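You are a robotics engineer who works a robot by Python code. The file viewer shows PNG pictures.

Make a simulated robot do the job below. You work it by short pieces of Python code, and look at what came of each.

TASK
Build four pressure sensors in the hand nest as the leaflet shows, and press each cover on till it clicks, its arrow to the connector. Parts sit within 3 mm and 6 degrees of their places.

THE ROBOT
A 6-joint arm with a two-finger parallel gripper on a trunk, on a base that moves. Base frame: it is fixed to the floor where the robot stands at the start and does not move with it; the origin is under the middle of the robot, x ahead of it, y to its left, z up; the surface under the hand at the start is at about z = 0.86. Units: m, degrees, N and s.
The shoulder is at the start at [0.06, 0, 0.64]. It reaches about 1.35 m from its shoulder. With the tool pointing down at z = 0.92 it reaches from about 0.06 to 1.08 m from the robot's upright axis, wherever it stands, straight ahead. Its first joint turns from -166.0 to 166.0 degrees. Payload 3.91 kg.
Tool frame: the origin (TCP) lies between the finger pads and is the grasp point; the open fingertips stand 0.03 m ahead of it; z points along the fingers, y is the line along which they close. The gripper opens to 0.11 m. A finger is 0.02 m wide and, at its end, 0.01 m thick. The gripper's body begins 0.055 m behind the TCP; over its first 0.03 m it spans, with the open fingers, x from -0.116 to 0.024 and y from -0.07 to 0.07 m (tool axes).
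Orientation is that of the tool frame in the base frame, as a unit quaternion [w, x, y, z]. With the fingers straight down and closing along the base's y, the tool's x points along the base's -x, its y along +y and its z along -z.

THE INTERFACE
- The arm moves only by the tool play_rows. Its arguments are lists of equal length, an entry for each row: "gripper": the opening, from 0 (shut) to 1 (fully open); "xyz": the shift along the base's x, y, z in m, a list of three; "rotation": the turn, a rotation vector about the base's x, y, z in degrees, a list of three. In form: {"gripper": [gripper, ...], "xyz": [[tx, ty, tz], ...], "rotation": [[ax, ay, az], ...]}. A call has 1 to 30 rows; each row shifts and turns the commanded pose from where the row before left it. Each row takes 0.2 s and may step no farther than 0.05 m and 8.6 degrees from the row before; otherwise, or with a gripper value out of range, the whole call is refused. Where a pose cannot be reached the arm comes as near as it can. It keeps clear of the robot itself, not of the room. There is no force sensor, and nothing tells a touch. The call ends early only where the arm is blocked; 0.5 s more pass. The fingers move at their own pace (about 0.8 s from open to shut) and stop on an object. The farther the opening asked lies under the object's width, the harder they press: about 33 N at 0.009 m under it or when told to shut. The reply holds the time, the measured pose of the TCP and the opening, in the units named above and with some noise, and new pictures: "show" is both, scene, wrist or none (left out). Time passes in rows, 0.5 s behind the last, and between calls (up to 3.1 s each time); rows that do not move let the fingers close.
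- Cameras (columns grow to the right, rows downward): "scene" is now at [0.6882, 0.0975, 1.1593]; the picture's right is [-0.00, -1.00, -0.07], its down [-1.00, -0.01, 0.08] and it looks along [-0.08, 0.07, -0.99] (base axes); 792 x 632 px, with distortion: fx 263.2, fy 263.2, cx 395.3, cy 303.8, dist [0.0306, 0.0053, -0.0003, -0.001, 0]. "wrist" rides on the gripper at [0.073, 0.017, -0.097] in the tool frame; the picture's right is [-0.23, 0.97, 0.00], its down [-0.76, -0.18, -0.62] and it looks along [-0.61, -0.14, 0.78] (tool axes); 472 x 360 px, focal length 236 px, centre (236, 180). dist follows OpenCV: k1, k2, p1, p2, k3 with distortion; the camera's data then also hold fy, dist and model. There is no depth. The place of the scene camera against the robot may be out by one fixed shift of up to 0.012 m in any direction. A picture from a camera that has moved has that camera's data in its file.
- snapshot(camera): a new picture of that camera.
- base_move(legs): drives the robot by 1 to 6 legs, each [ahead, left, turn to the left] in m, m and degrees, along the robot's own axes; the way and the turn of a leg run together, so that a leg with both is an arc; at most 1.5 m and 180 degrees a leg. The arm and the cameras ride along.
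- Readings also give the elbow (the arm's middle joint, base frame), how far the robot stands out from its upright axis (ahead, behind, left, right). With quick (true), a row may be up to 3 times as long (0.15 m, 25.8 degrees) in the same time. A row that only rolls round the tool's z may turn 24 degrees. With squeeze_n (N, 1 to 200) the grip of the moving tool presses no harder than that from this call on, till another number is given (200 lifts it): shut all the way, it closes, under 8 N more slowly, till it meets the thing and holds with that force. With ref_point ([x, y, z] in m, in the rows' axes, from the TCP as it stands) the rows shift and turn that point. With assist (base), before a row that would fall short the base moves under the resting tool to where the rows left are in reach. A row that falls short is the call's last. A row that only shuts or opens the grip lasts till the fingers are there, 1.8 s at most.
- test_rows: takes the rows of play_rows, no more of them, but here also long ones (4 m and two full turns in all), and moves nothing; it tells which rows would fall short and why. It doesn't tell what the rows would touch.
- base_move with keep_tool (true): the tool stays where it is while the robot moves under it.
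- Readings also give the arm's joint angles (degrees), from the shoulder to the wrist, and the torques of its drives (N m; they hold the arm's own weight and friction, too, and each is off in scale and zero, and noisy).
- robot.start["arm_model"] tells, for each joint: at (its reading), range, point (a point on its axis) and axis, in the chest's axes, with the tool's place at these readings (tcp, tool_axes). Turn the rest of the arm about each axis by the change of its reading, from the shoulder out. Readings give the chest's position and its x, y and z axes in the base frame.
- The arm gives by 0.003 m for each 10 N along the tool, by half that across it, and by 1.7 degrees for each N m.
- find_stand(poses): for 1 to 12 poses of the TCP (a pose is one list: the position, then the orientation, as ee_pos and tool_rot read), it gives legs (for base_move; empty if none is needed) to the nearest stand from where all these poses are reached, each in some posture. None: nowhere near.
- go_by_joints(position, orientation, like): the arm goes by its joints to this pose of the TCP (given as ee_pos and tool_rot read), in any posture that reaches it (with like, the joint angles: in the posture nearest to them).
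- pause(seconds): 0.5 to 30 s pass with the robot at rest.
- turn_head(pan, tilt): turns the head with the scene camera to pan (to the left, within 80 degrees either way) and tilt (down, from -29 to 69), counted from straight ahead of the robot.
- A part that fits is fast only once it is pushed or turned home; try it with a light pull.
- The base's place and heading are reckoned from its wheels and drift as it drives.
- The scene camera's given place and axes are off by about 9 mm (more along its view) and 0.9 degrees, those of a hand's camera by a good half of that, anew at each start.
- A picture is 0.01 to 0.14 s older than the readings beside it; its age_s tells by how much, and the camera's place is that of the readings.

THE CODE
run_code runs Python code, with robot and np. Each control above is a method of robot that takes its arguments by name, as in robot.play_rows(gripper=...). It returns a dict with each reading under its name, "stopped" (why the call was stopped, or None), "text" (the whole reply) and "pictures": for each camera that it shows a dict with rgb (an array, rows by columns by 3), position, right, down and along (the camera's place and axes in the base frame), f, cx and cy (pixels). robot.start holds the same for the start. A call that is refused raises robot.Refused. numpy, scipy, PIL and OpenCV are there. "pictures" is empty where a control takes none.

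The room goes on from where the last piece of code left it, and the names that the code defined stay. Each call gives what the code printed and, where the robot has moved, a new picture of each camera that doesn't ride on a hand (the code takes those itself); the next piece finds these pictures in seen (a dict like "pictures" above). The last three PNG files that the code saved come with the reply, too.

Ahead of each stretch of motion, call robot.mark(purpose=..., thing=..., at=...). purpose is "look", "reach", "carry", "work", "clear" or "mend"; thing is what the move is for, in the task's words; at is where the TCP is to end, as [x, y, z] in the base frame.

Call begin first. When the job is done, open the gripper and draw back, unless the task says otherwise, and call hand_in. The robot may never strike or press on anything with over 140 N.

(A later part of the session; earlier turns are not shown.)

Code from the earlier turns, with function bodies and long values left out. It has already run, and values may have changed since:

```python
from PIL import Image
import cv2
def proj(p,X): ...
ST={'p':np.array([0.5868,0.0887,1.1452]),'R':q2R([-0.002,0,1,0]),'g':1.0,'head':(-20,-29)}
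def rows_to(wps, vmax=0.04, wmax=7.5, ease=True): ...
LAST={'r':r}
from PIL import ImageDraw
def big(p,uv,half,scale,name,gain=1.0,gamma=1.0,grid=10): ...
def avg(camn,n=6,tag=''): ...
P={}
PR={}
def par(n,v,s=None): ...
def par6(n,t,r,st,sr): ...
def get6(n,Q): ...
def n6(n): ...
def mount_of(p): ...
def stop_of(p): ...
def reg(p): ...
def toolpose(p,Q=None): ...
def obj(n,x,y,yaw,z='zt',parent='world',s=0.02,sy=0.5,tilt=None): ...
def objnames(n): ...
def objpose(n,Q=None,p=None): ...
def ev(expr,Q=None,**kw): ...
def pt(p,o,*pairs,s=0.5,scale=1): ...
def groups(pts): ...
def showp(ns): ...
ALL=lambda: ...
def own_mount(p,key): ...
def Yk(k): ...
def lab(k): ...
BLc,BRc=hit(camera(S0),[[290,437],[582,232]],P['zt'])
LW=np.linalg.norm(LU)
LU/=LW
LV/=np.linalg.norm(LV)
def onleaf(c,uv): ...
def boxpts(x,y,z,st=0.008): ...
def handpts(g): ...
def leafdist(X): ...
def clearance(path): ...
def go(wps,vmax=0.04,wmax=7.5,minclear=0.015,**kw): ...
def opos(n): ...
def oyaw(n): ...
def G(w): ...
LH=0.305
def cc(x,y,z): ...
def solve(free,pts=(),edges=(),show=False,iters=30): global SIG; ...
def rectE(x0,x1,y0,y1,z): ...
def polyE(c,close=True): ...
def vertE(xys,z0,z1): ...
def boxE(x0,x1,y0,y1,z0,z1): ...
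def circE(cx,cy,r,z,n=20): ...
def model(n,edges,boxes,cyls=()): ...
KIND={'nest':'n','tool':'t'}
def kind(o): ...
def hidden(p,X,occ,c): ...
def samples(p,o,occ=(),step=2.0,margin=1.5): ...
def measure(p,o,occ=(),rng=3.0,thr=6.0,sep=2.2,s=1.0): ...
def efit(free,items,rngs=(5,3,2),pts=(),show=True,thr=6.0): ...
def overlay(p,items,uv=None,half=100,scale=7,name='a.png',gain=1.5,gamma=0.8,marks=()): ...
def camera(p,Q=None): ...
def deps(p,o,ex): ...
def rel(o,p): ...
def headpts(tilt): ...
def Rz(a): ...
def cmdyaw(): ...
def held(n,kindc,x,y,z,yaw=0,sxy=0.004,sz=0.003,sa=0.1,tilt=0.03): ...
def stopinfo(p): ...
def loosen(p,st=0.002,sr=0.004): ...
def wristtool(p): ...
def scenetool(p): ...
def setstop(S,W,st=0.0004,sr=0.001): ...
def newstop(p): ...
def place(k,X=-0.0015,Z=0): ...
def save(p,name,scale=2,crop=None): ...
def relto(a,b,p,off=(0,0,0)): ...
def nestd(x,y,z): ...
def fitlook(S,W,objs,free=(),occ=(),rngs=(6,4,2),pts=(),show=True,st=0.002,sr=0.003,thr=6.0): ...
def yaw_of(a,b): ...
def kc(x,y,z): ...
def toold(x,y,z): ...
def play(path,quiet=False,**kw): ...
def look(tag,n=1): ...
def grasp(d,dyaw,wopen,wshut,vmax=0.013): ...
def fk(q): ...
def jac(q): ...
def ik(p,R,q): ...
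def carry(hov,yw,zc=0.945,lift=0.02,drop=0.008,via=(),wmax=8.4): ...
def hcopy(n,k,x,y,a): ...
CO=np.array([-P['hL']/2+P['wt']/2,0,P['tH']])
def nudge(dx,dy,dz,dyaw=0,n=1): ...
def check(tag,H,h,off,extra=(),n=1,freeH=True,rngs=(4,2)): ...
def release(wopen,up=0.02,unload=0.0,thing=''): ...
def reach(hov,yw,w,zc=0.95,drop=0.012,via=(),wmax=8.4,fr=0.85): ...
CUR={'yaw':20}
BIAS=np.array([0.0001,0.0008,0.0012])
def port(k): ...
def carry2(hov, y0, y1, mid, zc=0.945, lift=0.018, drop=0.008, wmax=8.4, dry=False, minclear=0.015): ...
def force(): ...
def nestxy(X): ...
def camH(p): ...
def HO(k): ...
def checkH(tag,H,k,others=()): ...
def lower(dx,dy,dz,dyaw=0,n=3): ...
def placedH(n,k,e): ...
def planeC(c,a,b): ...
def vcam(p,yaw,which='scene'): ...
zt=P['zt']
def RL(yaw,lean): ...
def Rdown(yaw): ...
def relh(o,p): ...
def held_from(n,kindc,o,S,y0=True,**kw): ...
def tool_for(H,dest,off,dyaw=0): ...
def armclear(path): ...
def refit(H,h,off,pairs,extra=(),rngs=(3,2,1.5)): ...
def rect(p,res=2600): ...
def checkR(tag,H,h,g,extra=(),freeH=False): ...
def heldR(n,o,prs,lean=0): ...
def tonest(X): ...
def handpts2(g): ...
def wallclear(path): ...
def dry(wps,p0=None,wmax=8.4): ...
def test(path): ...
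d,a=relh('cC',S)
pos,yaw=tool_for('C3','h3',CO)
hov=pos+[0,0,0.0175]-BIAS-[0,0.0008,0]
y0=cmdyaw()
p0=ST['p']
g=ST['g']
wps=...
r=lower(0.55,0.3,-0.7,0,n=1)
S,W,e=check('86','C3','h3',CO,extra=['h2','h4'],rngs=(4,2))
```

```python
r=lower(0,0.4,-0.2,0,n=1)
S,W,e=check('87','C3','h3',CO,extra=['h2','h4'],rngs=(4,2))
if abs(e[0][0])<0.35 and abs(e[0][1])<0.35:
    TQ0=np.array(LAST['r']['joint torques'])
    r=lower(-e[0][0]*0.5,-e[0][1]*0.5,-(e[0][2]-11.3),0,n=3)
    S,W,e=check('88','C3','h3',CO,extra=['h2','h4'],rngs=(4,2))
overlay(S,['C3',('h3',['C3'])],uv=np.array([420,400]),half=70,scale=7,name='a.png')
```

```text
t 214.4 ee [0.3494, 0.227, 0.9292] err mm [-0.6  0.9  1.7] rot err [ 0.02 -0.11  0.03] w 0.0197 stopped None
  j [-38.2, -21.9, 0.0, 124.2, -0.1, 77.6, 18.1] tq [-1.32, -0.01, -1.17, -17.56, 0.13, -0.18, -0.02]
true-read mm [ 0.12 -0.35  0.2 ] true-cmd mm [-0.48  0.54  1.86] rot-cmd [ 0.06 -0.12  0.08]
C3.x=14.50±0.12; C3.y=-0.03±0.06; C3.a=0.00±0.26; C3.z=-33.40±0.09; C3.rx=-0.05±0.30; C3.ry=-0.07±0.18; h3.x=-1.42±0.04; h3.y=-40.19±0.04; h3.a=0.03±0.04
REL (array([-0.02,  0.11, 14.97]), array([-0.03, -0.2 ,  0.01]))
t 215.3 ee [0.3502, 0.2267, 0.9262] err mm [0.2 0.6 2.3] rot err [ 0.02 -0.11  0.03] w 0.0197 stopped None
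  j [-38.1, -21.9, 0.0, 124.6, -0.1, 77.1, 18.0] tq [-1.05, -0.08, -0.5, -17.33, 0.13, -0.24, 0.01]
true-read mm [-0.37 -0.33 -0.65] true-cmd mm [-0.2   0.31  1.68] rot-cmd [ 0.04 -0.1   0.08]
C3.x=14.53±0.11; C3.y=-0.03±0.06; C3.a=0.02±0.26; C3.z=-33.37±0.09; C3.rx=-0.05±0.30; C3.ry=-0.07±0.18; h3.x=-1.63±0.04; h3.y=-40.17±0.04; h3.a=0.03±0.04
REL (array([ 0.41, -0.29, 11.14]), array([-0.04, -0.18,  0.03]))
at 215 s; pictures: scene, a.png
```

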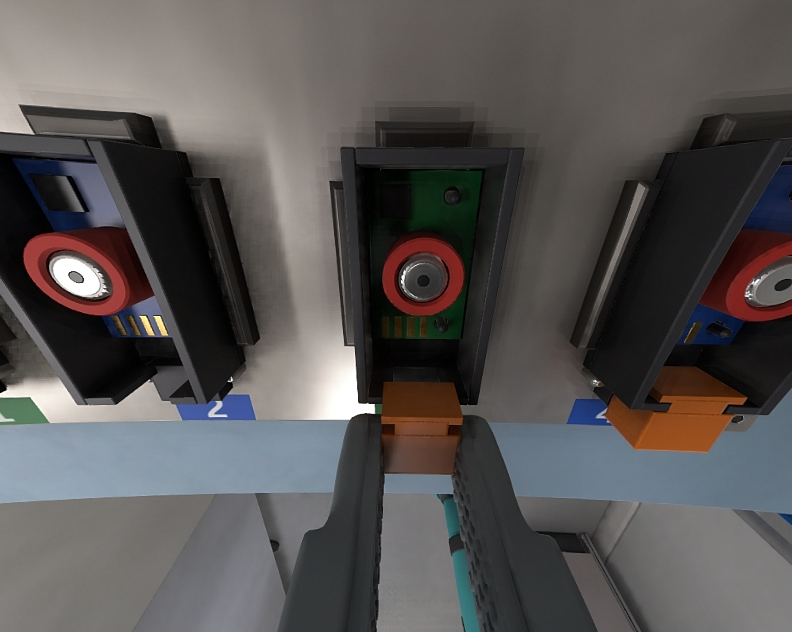

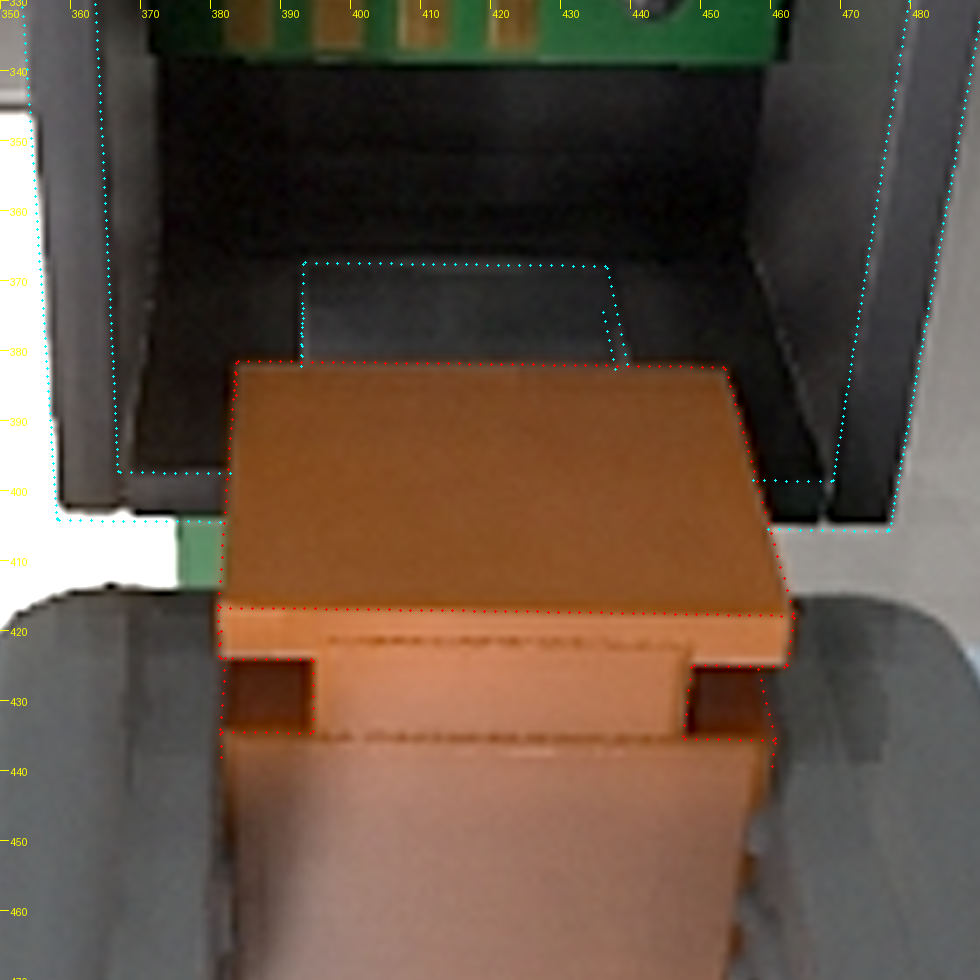

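```python
r=lower(-0.15,0.1,-(e[0][2]+1.0),0,n=4)
S,W,e=check('89','C3','h3',CO,extra=['h2','h4'],rngs=(4,2)); print(force())
overlay(S,['C3',('h3',['C3'])],uv=np.array([420,410]),half=80,scale=6,name='a.png')
# plan for the last connector: gripped the other way round, as the wrist's range asks
efit(objnames('cB'),[(S82,'cB',['cB'])],rngs=(6,4,2)); print(opos('cB'),oyaw('cB'))
yw=oyaw('cB')-180; g=G(0.034)
hov=opos('cB')+Rz(yw).apply([0.0136,0,0.056])-BIAS
p0=ST['p']+[0,0,0.0012+0.02]; y0=cmdyaw()
wps=[(p0+[0.002,-0.008,0.008],RL(y0-2,0),G(0.027)),([0.42,0.08,0.944],RL(5,0),g),([0.53,-0.04,0.935],RL(-10,0),g),(hov+[-0.014,0.01,0.007],RL(yw,0),g),(hov,RL(yw,0),g,0.012)]
path=dry(wps,p0)
```

```text
t 216.3 ee [0.3493, 0.2269, 0.9163] err mm [-0.6  0.8  4.6] rot err [ 0.02 -0.11  0.03] w 0.0197 stopped None
  j [-38.2, -21.7, 0.0, 125.6, -0.1, 76.0, 18.0] tq [-0.48, -0.34, -1.32, -15.66, -0.01, -0.19, 0.02]
true-read mm [ 0.14 -0.34 -1.15] true-cmd mm [-0.41  0.46  3.41] rot-cmd [ 0.03 -0.1   0.09]
C3.x=14.53±0.11; C3.y=-0.04±0.07; C3.a=0.01±0.26; C3.z=-33.38±0.09; C3.rx=-0.13±0.31; C3.ry=-0.02±0.18; h3.x=-1.88±0.04; h3.y=-40.21±0.03; h3.a=0.13±0.04
REL (array([0.35, 0.11, 0.72]), array([-0.14, -0.13, -0.07]))
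2.1245918270663697
   S82 cB edges 249 rms 0.44 med 0.22
[ 0.58208649 -0.07981365  0.85981043] 164.15083669157096
13 rows; leaflet [104, 97, 89, 93, 97, 91, 86, 82, 77, 65, 53, 48, 46]
arm 0.237 wall 0.243
at 216 s; pictures: scene, a.png
```

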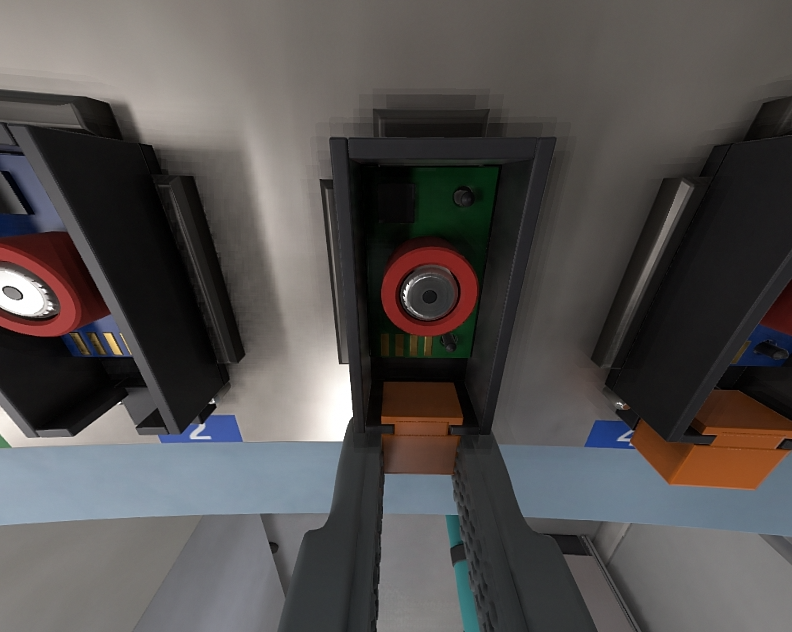

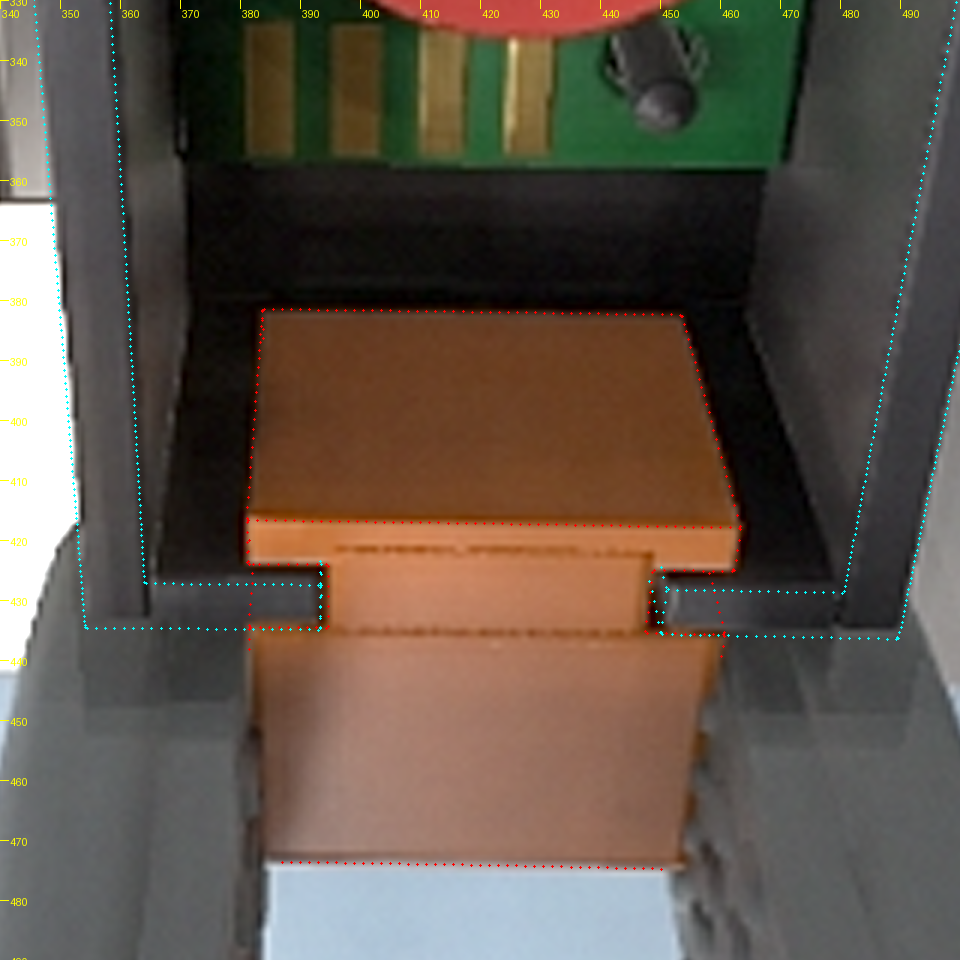

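```python
for yw in (164.2,163,162,160):
    hov=opos('cB')+Rz(164.2).apply([-0.0136,0,0.056])-BIAS
    w=[(p0+[0.002,-0.008,0.008],RL(y0+4,0),G(0.027)),([0.42,0.08,0.944],RL(80,0),g),([0.53,-0.04,0.935],RL(135,0),g),(hov+[-0.014,0.01,0.007],RL(yw-3,0),g),(hov,RL(yw,0),g,0.012),(hov-[0,0,0.023],RL(yw,0),g,0.012)]
    pth=rows_to(w,wmax=8.4); print(yw,len(pth),round(clearance(pth),3)); test(pth)
```

```text
164.2 22 0.092
every row is in reach
163 22 0.092
every row is in reach
162 22 0.092
every row is in reach
160 22 0.092
every row is in reach
at 216 s; pictures: scene
```

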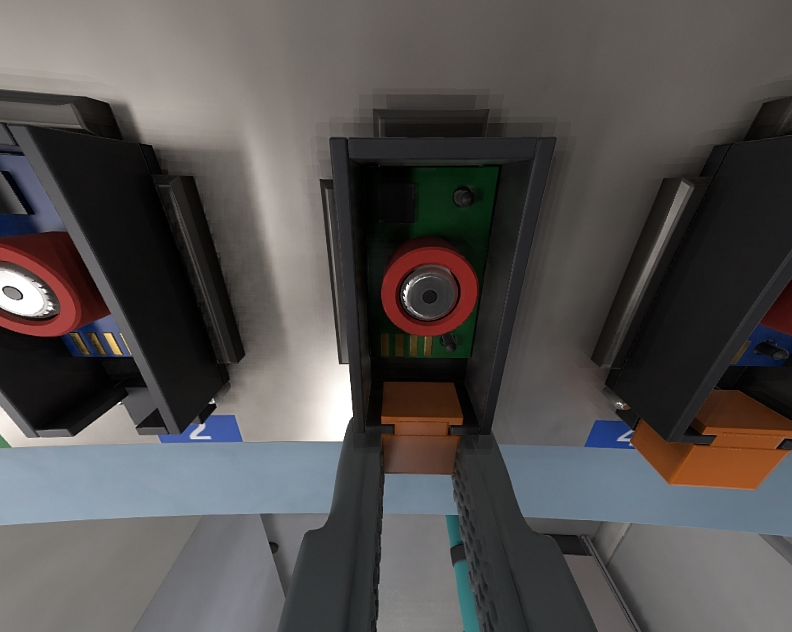

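```python
KIND['c3']='c'; obj('c3',CO[0]+0.0003,0.0001,0,z=(CO[2]+0.0007,0.001),parent='h3',s=0.001,sy=0.02)
yw=162.5
hov=opos('cB')+Rz(164.2).apply([-0.0136,0,0.056])-BIAS
wps=[(p0+[0.002,-0.008,0.008],RL(y0+4,0),G(0.027)),([0.42,0.08,0.944],RL(85,0),g),([0.53,-0.04,0.935],RL(140,0),g),(hov+[-0.014,0.01,0.007],RL(yw-3,0),g),(hov,RL(yw,0),g,0.012)]
path=dry(wps,p0); assert clearance(path)>0.025
release(0.027,up=0.02,unload=0.0012,thing='connector in housing 3')
robot.mark(purpose="reach",thing="connector for place 2",at=[hov[0],hov[1],zt+0.033])
r=go(wps,wmax=8.4); CUR['yaw']=yw
S,W=look('90')
fitlook(S,W,['cB'],['cB'],['cB'],rngs=(8,5,3,2))
print(relh('cB',S))
overlay(S,['cB'],half=70,scale=6,name='a.png'); overlay(W,['cB'],half=50,scale=8,name='b.png')
```

```text
20 rows; leaflet [104, 102, 100, 95, 92, 90, 91, 93, 95, 95, 97, 101, 107, 114, 123, 121, 111, 103, 99, 97]
arm 0.237 wall 0.309
rows 20 leaflet clearance 0.091
t 222.8 ee [0.5961, -0.0827, 0.9164] err mm [1.  1.6 1.8] rot err [0.02 0.11 0.01] w 0.0337 stopped None
  j [8.9, -4.4, 0.0, 110.8, -0.1, 73.6, -171.3] tq [-0.84, -18.32, -0.68, -17.01, 0.14, 0.02, 0.04]
   S90 cB edges 159 rms 0.32 med 0.18
   W90 cB edges 68 rms 0.40 med 0.19
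true-read mm [-0.54 -0.02 -0.08] true-cmd mm [0.49 1.6  1.71] rot-cmd [ 0.01  0.21 -0.04]
(array([ 12.49,   0.71, -56.51]), np.float64(2.3))
at 223 s; pictures: scene, a.png, b.png
```

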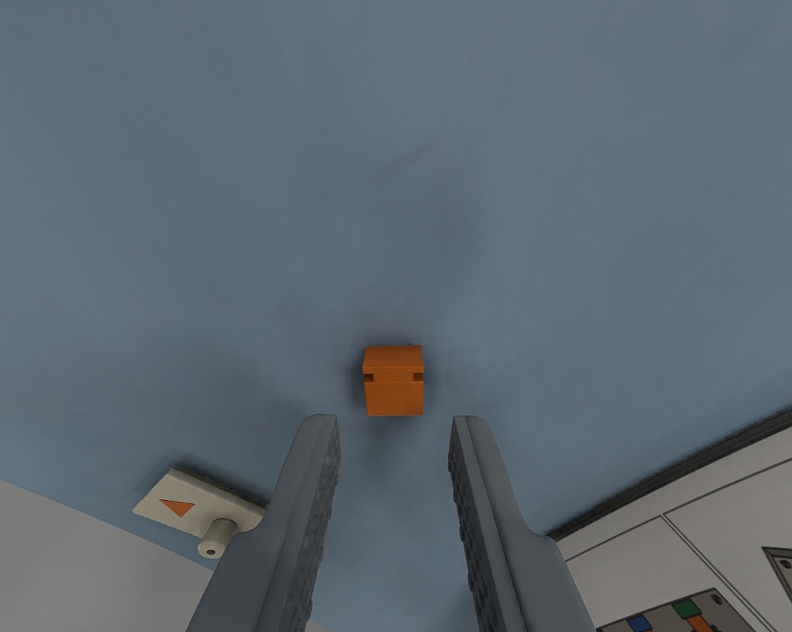

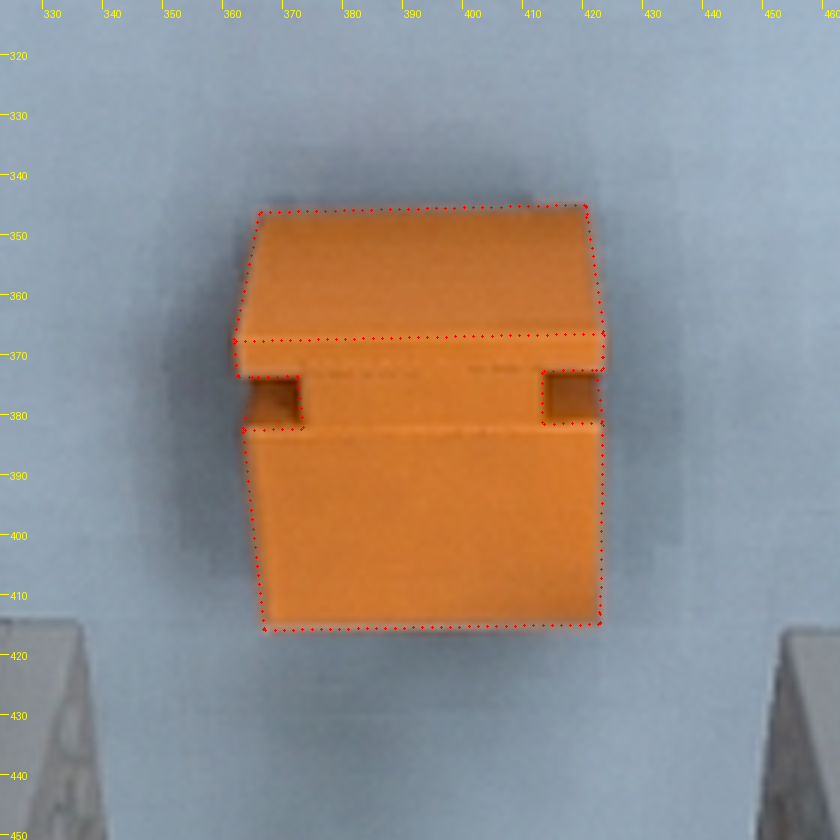

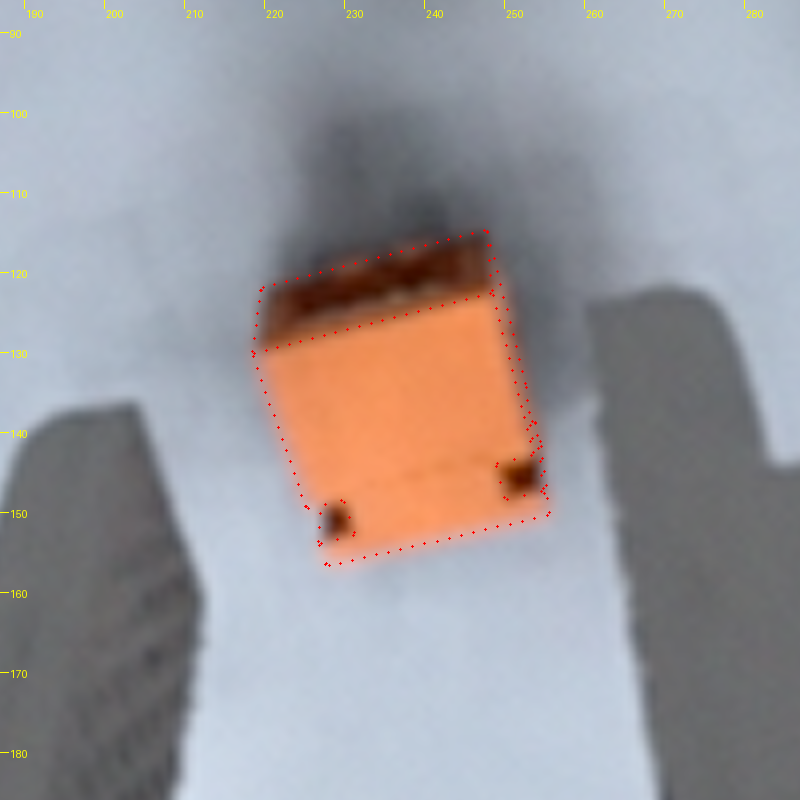

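```python
d,a=relh('cB',S)
r=grasp(((d[0]-13.5)*0.7,0.2,d[2]+33.5),0.4,0.030,0.012)
assert 0.018<r['width']<0.022
S,W=look('91')
held_from('C2','c','cB',S); P['C2.y']=0; P['C2.a']=0.005; PR['C2.a']=(0.005,0.02); PR['C2.y']=(0,0.0006)
fitlook(S,W,['C2'],['C2'],['C2'],rngs=(7,4,2)); showp(objnames('C2'))
overlay(S,['C2'],half=70,scale=6,name='c.png')
pos,yaw=tool_for('C2','h2',CO); print(pos,yaw)
hov=pos+[0,0,0.0175]-BIAS-[-0.0004,0.0004,0]; y0=cmdyaw(); p0=ST['p']; g=ST['g']
wps=[(p0+[0,0,0.016],RL(y0-1,0),g,0.02),(p0+[-0.02,0.015,0.036],Rdown(y0-10),g),([0.44,0.07,0.946],Rdown(100),g),([0.36,0.2,0.947],Rdown(50),g),([hov[0]+0.008,hov[1]-0.025,0.945],Rdown(yaw+4),g),(hov+[0,0,0.009],Rdown(yaw),g,0.02),(hov,Rdown(yaw),g,0.008)]
path=dry(wps)
```

```text
t 224.3 ee [0.595, -0.0848, 0.8942] err mm [-0.7 -0.1  2.6] rot err [0.07 0.45 0.08] w 0.0203 stopped None
  j [9.0, -3.7, 0.0, 112.6, 0.0, 71.4, -171.9] tq [-1.16, -19.48, -0.85, -17.15, 0.18, 0.13, -0.02]
   S91 C2 edges 188 rms 0.36 med 0.19
   W91 C2 edges 35 rms 0.79 med 0.76
true-read mm [ 0.4  0.1 -0.5] true-cmd mm [-0.29  0.02  2.1 ] rot-cmd [-0.02  0.38 -0.  ]
C2.x=13.00±0.13; C2.y=-0.58±0.09; C2.a=-1.26±0.58; C2.z=-33.23±0.10; C2.rx=-0.53±0.46; C2.ry=-0.22±0.18
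[0.32289648 0.3029322  0.91430458] 21.010319938971623
21 rows; leaflet [99, 111, 115, 114, 107, 101, 97, 94, 92, 87, 83, 82, 83, 85, 90, 91, 94, 101, 102, 101, 99]
arm 0.230 wall 0.309
at 224 s; pictures: scene, c.png
```

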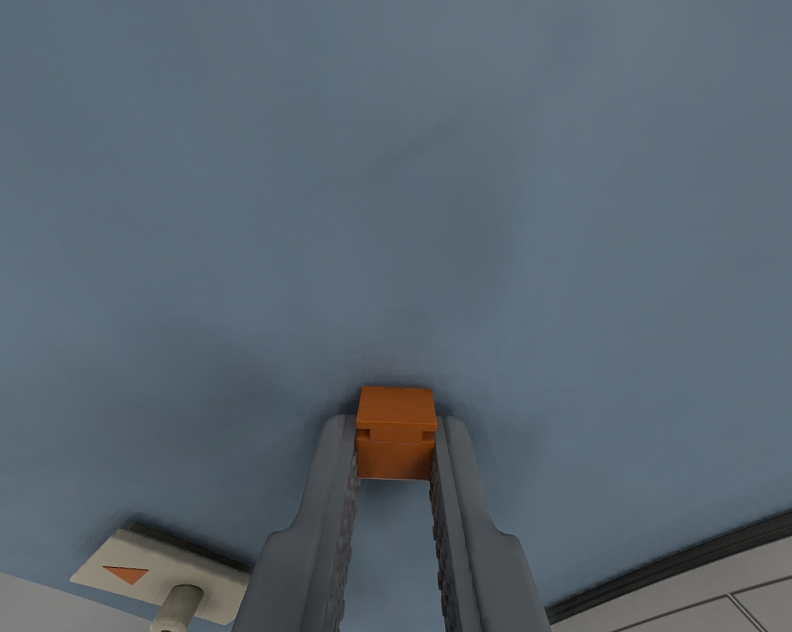

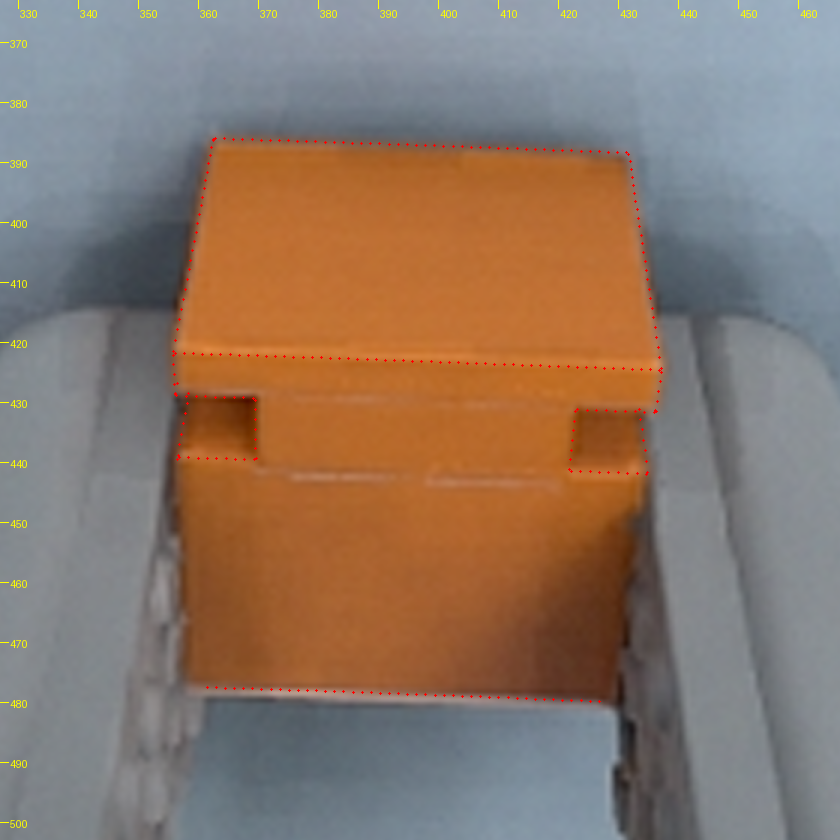

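```python
robot.mark(purpose="carry",thing="connector into the slot of housing 2",at=list(pos))
r=go(wps,wmax=8.4,minclear=0.02); CUR['yaw']=yaw
PR['C2.a']=(-0.015,0.02)
S,W,e=check('92','C2','h2',CO,extra=['h1','k1','c1','h3','c3'],rngs=(6,4,2))
overlay(S,['C2',('h2',['C2'])],uv=np.array([410,380]),half=100,scale=5,name='a.png'); overlay(W,['C2',('h2',['C2'])],uv=np.array([238,165]),half=50,scale=8,name='b.png')
```

```text
rows 21 leaflet clearance 0.082
t 229.0 ee [0.3226, 0.303, 0.9331] err mm [-0.6  1.3  2.5] rot err [ 0.27 -0.18 -0.28] w 0.0202 stopped None
  j [-49.1, -18.6, 0.0, 121.5, 0.1, 76.7, 28.3] tq [-0.9, -4.71, -0.56, -17.34, 0.11, -0.31, -0.1]
true-read mm [ 0.18  0.03 -0.65] true-cmd mm [-0.41  1.3   1.85] rot-cmd [ 0.37 -0.09 -0.22]
C2.x=13.09±0.12; C2.y=-0.30±0.08; C2.a=-1.64±0.49; C2.z=-33.07±0.09; C2.rx=-0.16±0.40; C2.ry=0.42±0.18; h2.x=-1.56±0.04; h2.y=40.02±0.04; h2.a=-0.39±0.05
REL (array([-0.03,  0.63, 18.36]), array([ 0.17,  0.21, -0.62]))
at 229 s; pictures: scene, a.png, b.png
```

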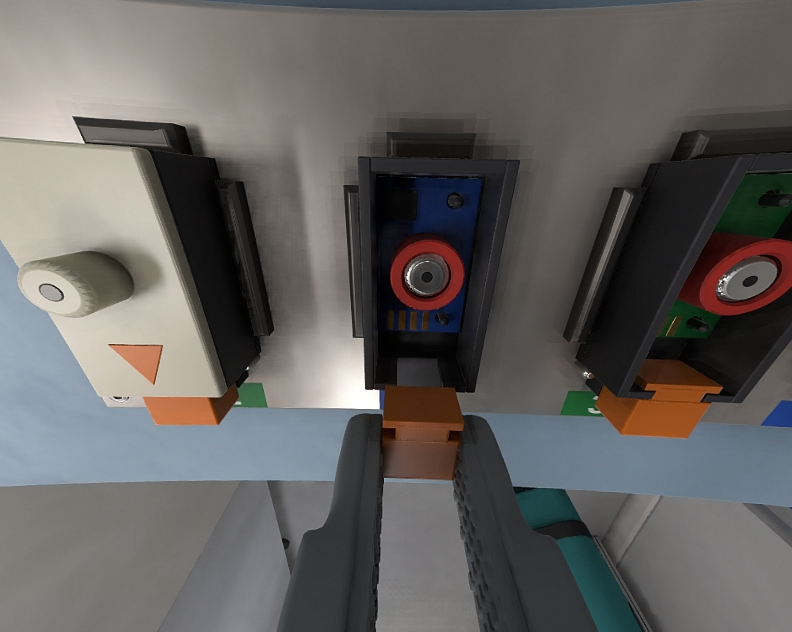

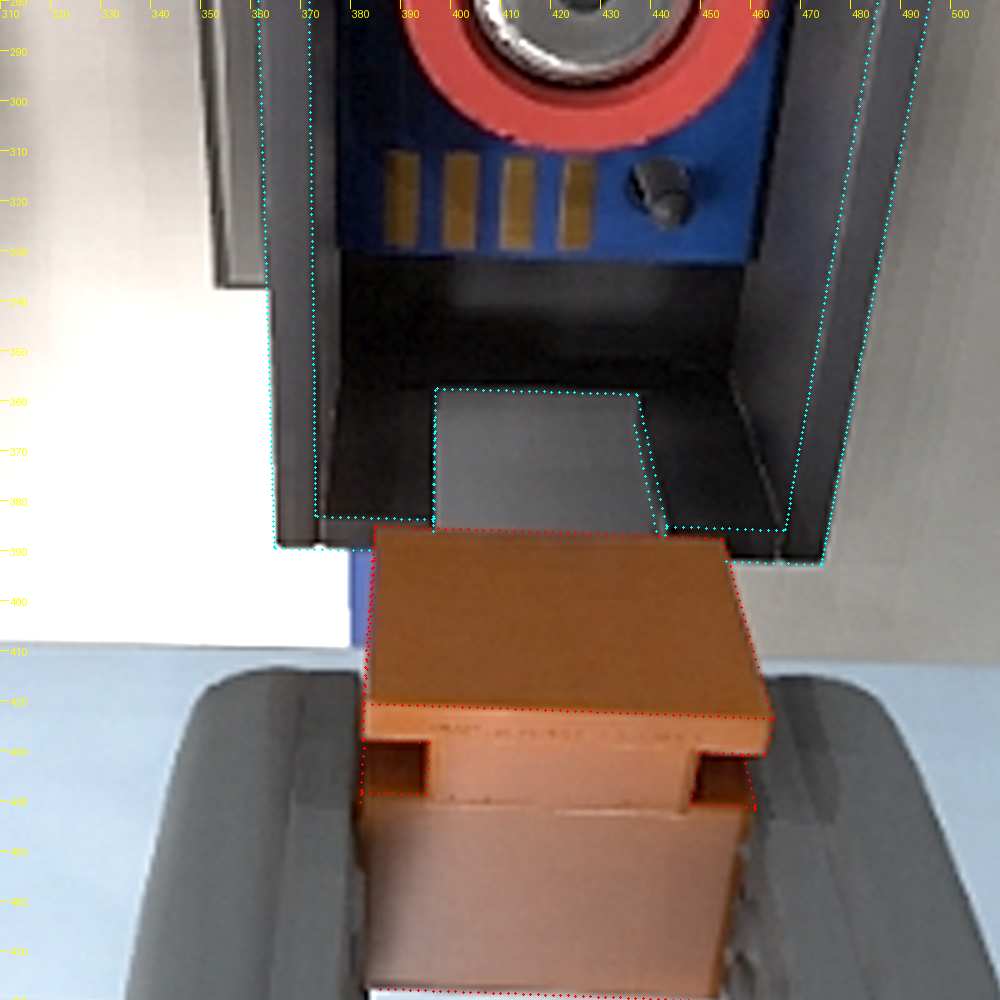

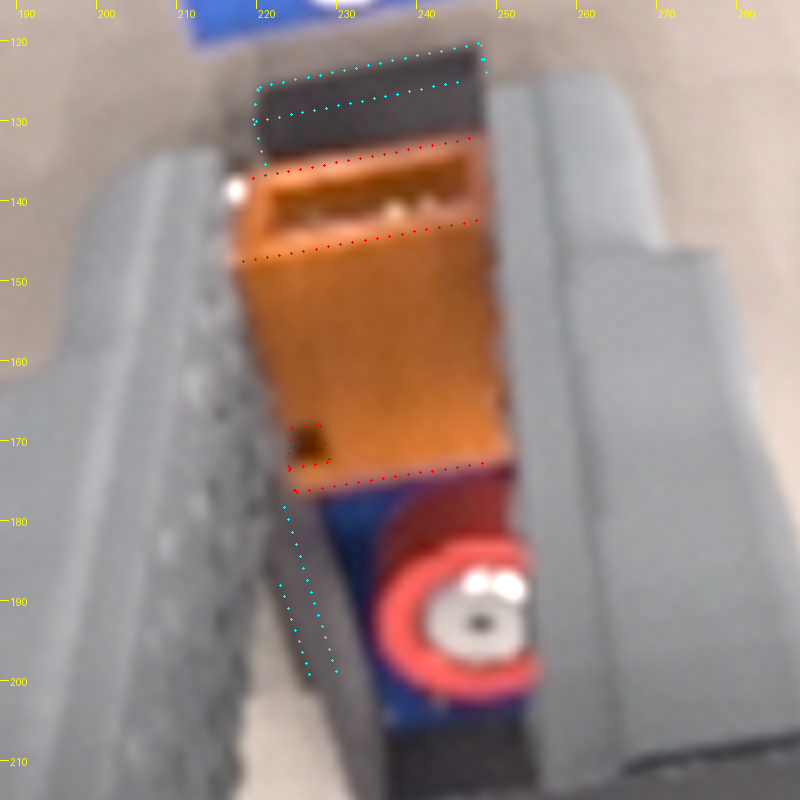

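```python
ex=['h1','k1','c1','h3','c3']
r=lower(0,-0.5,-2.6,0.45,n=2)
S,W,e=check('93','C2','h2',CO,extra=ex,rngs=(4,2))
if abs(e[0][0])<0.35 and abs(e[0][1])<0.35:
    TQ0=np.array(LAST['r']['joint torques'])
    r=lower(-e[0][0]*0.5,-e[0][1]*0.5,-(e[0][2]-11.3),0,n=3)
    S,W,e=check('94','C2','h2',CO,extra=ex,rngs=(4,2))
overlay(S,['C2',('h2',['C2'])],uv=np.array([420,400]),half=70,scale=7,name='a.png')
```

```text
t 230.5 ee [0.3253, 0.302, 0.9298] err mm [1.9 0.7 1.8] rot err [-0.07 -0.25 -0.14] w 0.0202 stopped None
  j [-49.1, -18.5, 0.0, 121.7, -0.3, 76.7, 27.9] tq [-0.82, -4.49, -0.73, -16.97, 0.17, -0.21, 0.02]
true-read mm [-1.9  -0.37  0.53] true-cmd mm [0.03 0.37 2.32] rot-cmd [-0.09 -0.15 -0.17]
C2.x=13.06±0.12; C2.y=-0.33±0.08; C2.a=-1.58±0.51; C2.z=-33.09±0.09; C2.rx=-0.12±0.41; C2.ry=0.45±0.18; h2.x=-1.94±0.05; h2.y=39.99±0.04; h2.a=-0.40±0.05
REL (array([ 0.38, -1.06, 16.19]), array([-0.26,  0.34, -0.06]))
at 230 s; pictures: scene, a.png
```

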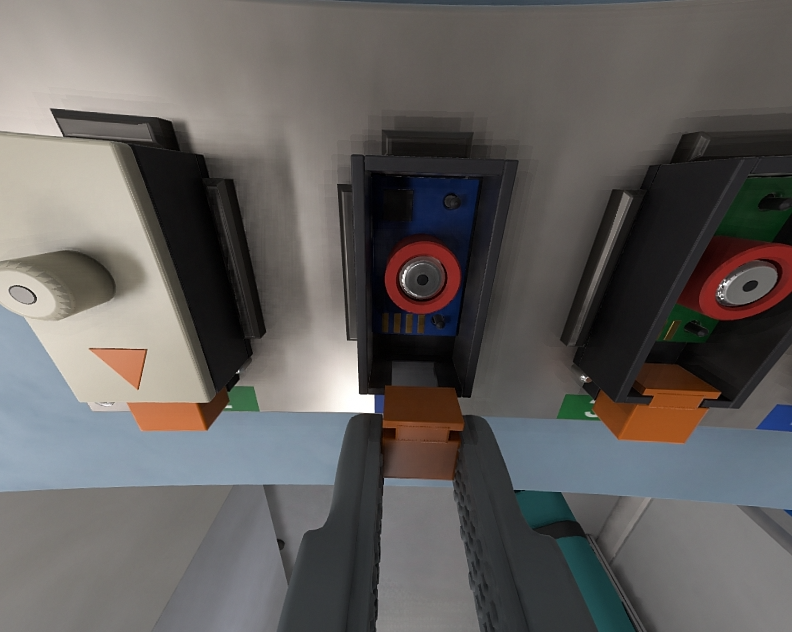

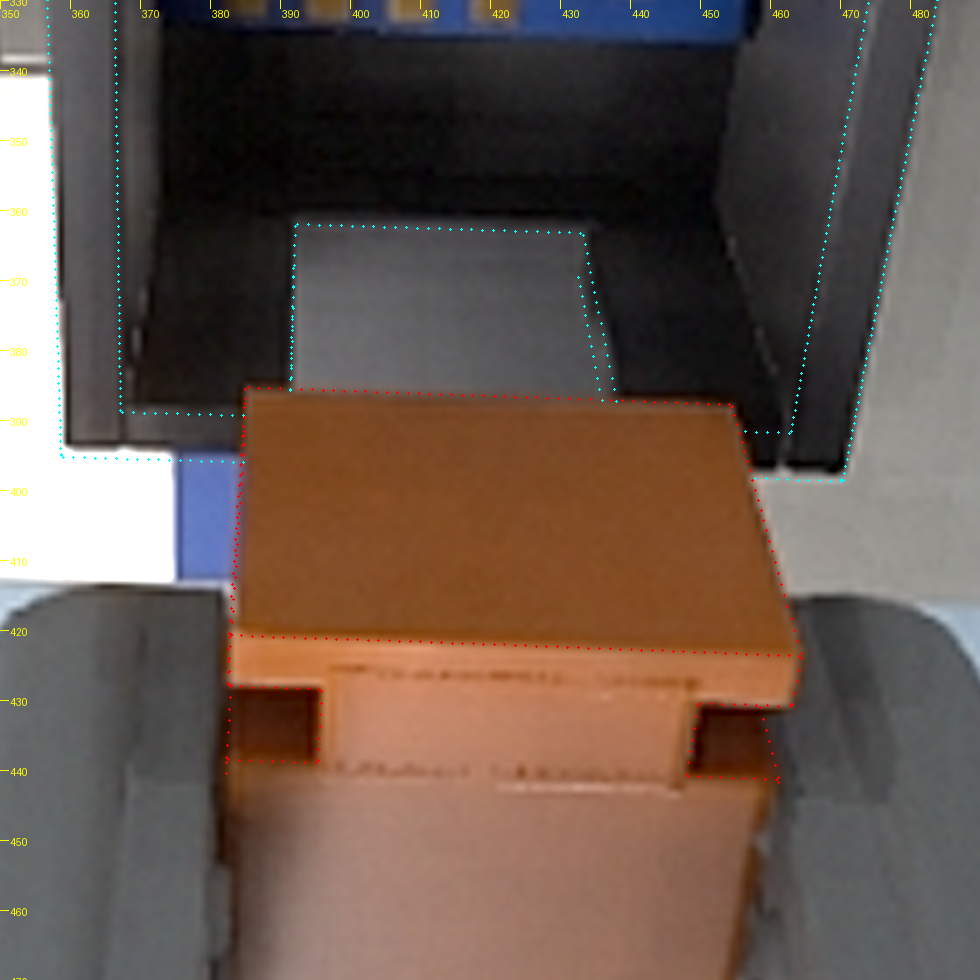

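```python
r=lower(0,0.85,-0.7,0,n=1)
P['h2.x']=-0.00156
S,W,e=check('94','C2','h2',CO,extra=ex,rngs=(4,2))
if abs(e[0][0])<0.35 and abs(e[0][1])<0.35:
    TQ0=np.array(LAST['r']['joint torques'])
    r=lower(-e[0][0]*0.5,-e[0][1]*0.5,-(e[0][2]-11.3),0,n=3)
    S,W,e=check('95','C2','h2',CO,extra=ex,rngs=(4,2))
overlay(S,['C2',('h2',['C2'])],uv=np.array([420,400]),half=70,scale=7,name='a.png')
```

```text
t 230.9 ee [0.3233, 0.3039, 0.9305] err mm [0.2 1.8 3.2] rot err [-0.07 -0.25 -0.14] w 0.0202 stopped None
  j [-49.3, -18.5, 0.0, 121.8, -0.3, 76.6, 28.1] tq [-0.98, -3.78, -1.42, -17.12, 0.18, -0.18, -0.06]
true-read mm [-0.29 -1.44 -1.19] true-cmd mm [-0.06  0.4   2.01] rot-cmd [-0.12 -0.17 -0.17]
C2.x=13.06±0.12; C2.y=-0.33±0.08; C2.a=-1.59±0.51; C2.z=-33.08±0.09; C2.rx=-0.11±0.41; C2.ry=0.44±0.18; h2.x=-1.90±0.05; h2.y=39.98±0.04; h2.a=-0.39±0.05
REL (array([ 0.26, -0.15, 15.18]), array([-0.27,  0.32, -0.07]))
t 231.9 ee [0.3232, 0.3035, 0.9266] err mm [0.3 1.4 3.2] rot err [-0.07 -0.25 -0.14] w 0.0202 stopped None
  j [-49.3, -18.4, 0.0, 122.1, -0.3, 76.2, 28.1] tq [-0.76, -3.66, -0.74, -17.51, 0.12, -0.24, 0.0]
true-read mm [-0.31 -1.09 -1.05] true-cmd mm [-0.04  0.33  2.13] rot-cmd [-0.1  -0.17 -0.16]
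C2.x=13.09±0.12; C2.y=-0.33±0.08; C2.a=-1.48±0.53; C2.z=-33.07±0.09; C2.rx=-0.16±0.43; C2.ry=0.43±0.18; h2.x=-1.92±0.04; h2.y=39.94±0.04; h2.a=-0.49±0.05
REL (array([ 0.19, -0.15, 11.44]), array([-0.32,  0.3 ,  0.14]))
at 232 s; pictures: scene, a.png
```

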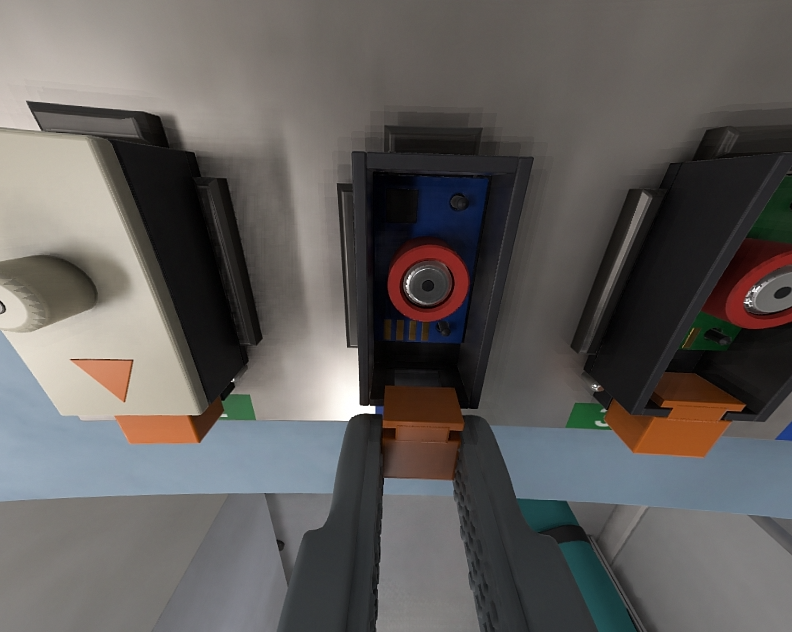

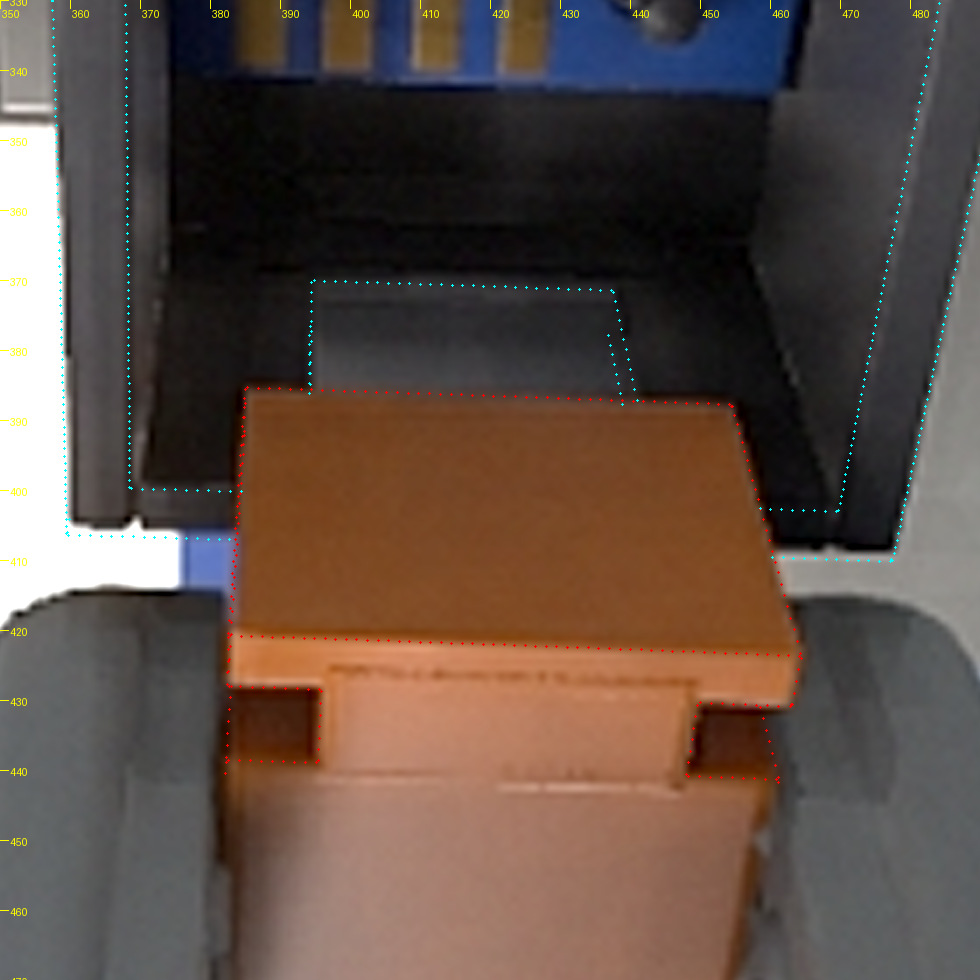

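```python
r=lower(0,0.05,-(e[0][2]+0.8),0,n=4)
S,W,e=check('96','C2','h2',CO,extra=ex,rngs=(4,2)); print(force())
overlay(S,['C2',('h2',['C2'])],uv=np.array([420,410]),half=80,scale=6,name='a.png')
def clear2(path): return min(leafdist(R.apply(handpts2(g))+p).min() for p,R,g in path)
for n in ('kC','kD','kA'):
    pt=port(n); print(n,pt.round(4),round(oyaw(n),1))
    for yw in list(range(-120,230,20)):
        q=[(pt+[0,0,0.0335+h],RL(yw,0),G(0.024)) for h in (0,0.025)]
        rad=np.degrees(np.arctan2(pt[1],pt[0]-0.06)); pl=(yw-oyaw(n)+20.2+120)%360-120
        print('  yaw',yw,'j7',round(rad-yw),'place yaw',round(pl),'leaf %.3f/%.3f arm %.3f wall %.3f'%(clearance(q),clear2(q),armclear(q),wallclear(q))) if n!='kA' and clear2(q)>0.02 else None
```

```text
t 232.9 ee [0.3233, 0.3032, 0.9158] err mm [0.4 1.1 4.6] rot err [-0.07 -0.25 -0.14] w 0.0202 stopped None
  j [-49.3, -18.2, 0.0, 123.1, -0.3, 75.0, 28.1] tq [-0.95, -2.75, -1.23, -16.27, -0.01, -0.21, 0.0]
true-read mm [-0.37 -0.61 -1.02] true-cmd mm [0.02 0.45 3.6 ] rot-cmd [-0.12 -0.24 -0.16]
C2.x=13.15±0.11; C2.y=-0.32±0.08; C2.a=-1.49±0.51; C2.z=-33.04±0.09; C2.rx=-0.13±0.40; C2.ry=0.41±0.18; h2.x=-2.55±0.04; h2.y=40.03±0.04; h2.a=-0.34±0.04
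REL (array([ 1.01, -0.01,  0.71]), array([-0.32,  0.23, -0.  ]))
1.9250131505141306
kC [0.5312 0.3896 0.8643] -161.4
  yaw 40 j7 0 place yaw 222 leaf 0.027/0.027 arm 0.091 wall 0.136
  yaw 60 j7 -20 place yaw -118 leaf 0.021/0.021 arm 0.091 wall 0.143
  yaw 200 j7 -160 place yaw 22 leaf 0.013/0.022 arm 0.091 wall 0.194
  yaw 220 j7 -180 place yaw 42 leaf 0.003/0.021 arm 0.091 wall 0.183
kD [0.6991 0.4738 0.8643] 139.9
  yaw -120 j7 157 place yaw 120 leaf 0.030/0.030 arm 0.055 wall -0.001
  yaw -80 j7 117 place yaw 160 leaf 0.030/0.044 arm 0.055 wall 0.041
  yaw -60 j7 97 place yaw 180 leaf 0.056/0.073 arm 0.055 wall 0.022
  yaw -40 j7 77 place yaw 200 leaf 0.079/0.091 arm 0.055 wall -0.019
  yaw -20 j7 57 place yaw 220 leaf 0.089/0.089 arm 0.055 wall -0.044
  yaw 0 j7 37 place yaw -120 leaf 0.084/0.085 arm 0.055 wall -0.051
  yaw 20 j7 17 place yaw -100 leaf 0.081/0.095 arm 0.055 wall -0.038
  yaw 40 j7 -3 place yaw -80 leaf 0.077/0.077 arm 0.055 wall -0.051
  yaw 60 j7 -23 place yaw -60 leaf 0.075/0.075 arm 0.055 wall -0.044
  yaw 80 j7 -43 place yaw -40 leaf 0.066/0.066 arm 0.055 wall -0.019
  yaw 100 j7 -63 place yaw -20 leaf 0.077/0.077 arm 0.055 wall 0.021
  yaw 120 j7 -83 place yaw 0 leaf 0.085/0.085 arm 0.055 wall 0.044
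  yaw 140 j7 -103 place yaw 20 leaf 0.091/0.091 arm 0.055 wall 0.042
  yaw 160 j7 -123 place yaw 40 leaf 0.077/0.089 arm 0.055 wall 0.022
  yaw 180 j7 -143 place yaw 60 leaf 0.052/0.069 arm 0.055 wall 0.009
  yaw 200 j7 -163 place yaw 80 leaf 0.021/0.039 arm 0.055 wall 0.008
  yaw 220 j7 -183 place yaw 100 leaf 0.025/0.025 arm 0.055 wall -0.003
kA [ 0.6527 -0.192   0.8643] 29.7
at 233 s; pictures: scene, a.png
```

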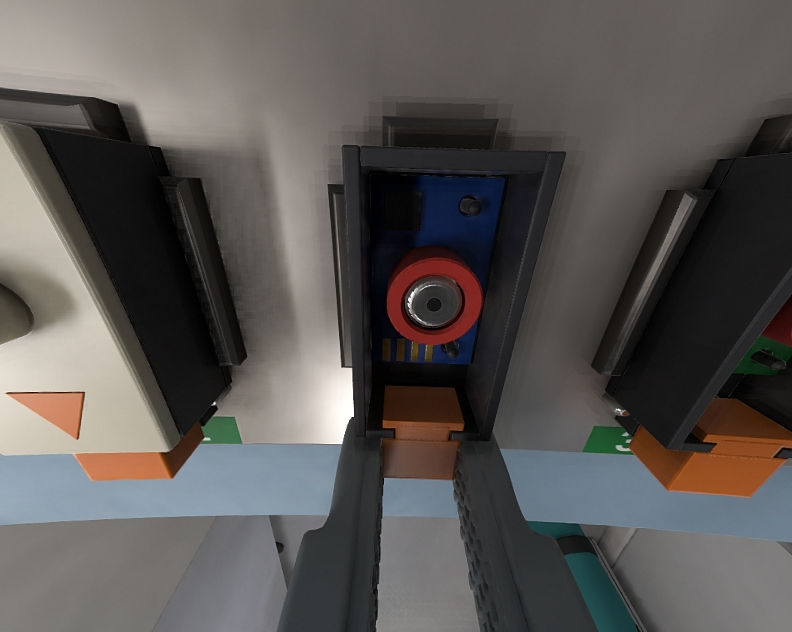

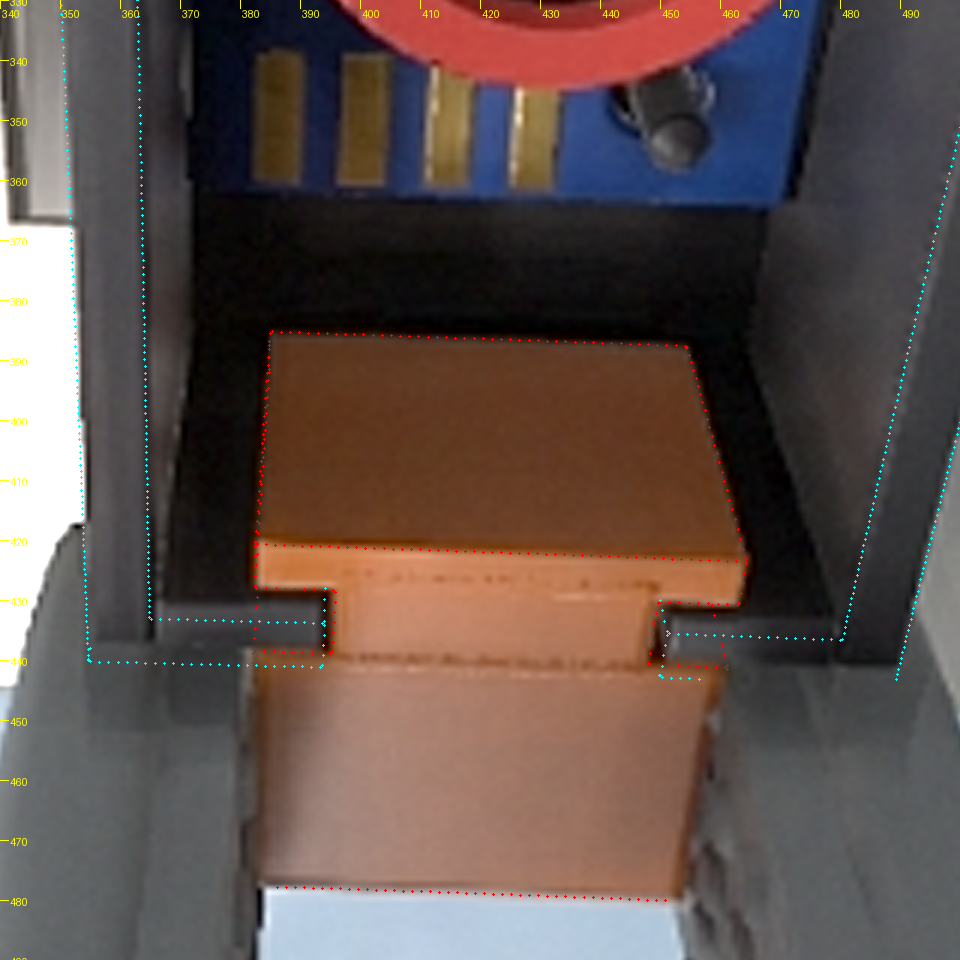

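```python
P['h2.x']=-0.0017; KIND['c2']='c'; obj('c2',CO[0]+0.0002,0.0,0,z=(CO[2]+0.0007,0.001),parent='h2',s=0.001,sy=0.02)
for n in ('h2','h3','h4'): showp(objnames(n))
showp(objnames('K1'))
yw=33; g=G(0.024)
hov=port('kC')+[0,0,0.054]-BIAS
p0=ST['p']+[0,0,0.0012+0.02]; y0=cmdyaw()
wps=[(p0+[0.008,0.004,0.01],RL(y0+1,0),G(0.027)),([0.43,0.355,0.945],RL(29,0),g),(hov+[-0.022,-0.006,0.01],RL(yw,0),g),(hov+[-0.003,0,0.003],RL(yw,0),g,0.025),(hov,RL(yw,0),g,0.012)]
path=dry(wps,p0); print([int(1e3*clear2([q])) for q in path], clear2([(hov-[0,0,0.0205],RL(yw,0),g)]))
# how well does the leaflet model match its edge in the nearest pictures?
for p,nm in ((S61,'a.png'),(W40,'b.png'),(S63,'c.png')):
    c=camera(p); im=Image.fromarray(cv2.resize(np.clip(p['rgb'],0,255).astype(np.uint8),None,fx=1.5,fy=1.5)); d=ImageDraw.Draw(im)
    X=np.vstack([BLc+np.linspace(0,LH,60)[:,None]*LV,BLc+np.linspace(0,LW,80)[:,None]*LU]); ok=(X-c['position'])@c['along']>0.02
    for q in proj(c,X[ok])*1.5: d.ellipse([q[0]-2,q[1]-2,q[0]+2,q[1]+2],fill=(255,0,0))
    im.save(nm)
```

```text
h2.x=-1.70±0.04; h2.y=40.03±0.04; h2.a=-0.34±0.04
h3.x=-1.88; h3.y=-40.21; h3.a=0.13
h4.x=-1.35; h4.y=-119.63; h4.a=0.49
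K1.x=-0.55; K1.y=-5.63; K1.a=89.91; K1.z=-33.62; K1.rx=-0.16; K1.ry=0.15
8 rows; leaflet [91, 60, 33, 21, 17, 12, 17, 23]
arm 0.094 wall 0.139
[97, 69, 46, 39, 35, 30, 28, 25] 0.02590029502836186
at 233 s; pictures: a.png, b.png, c.png
```

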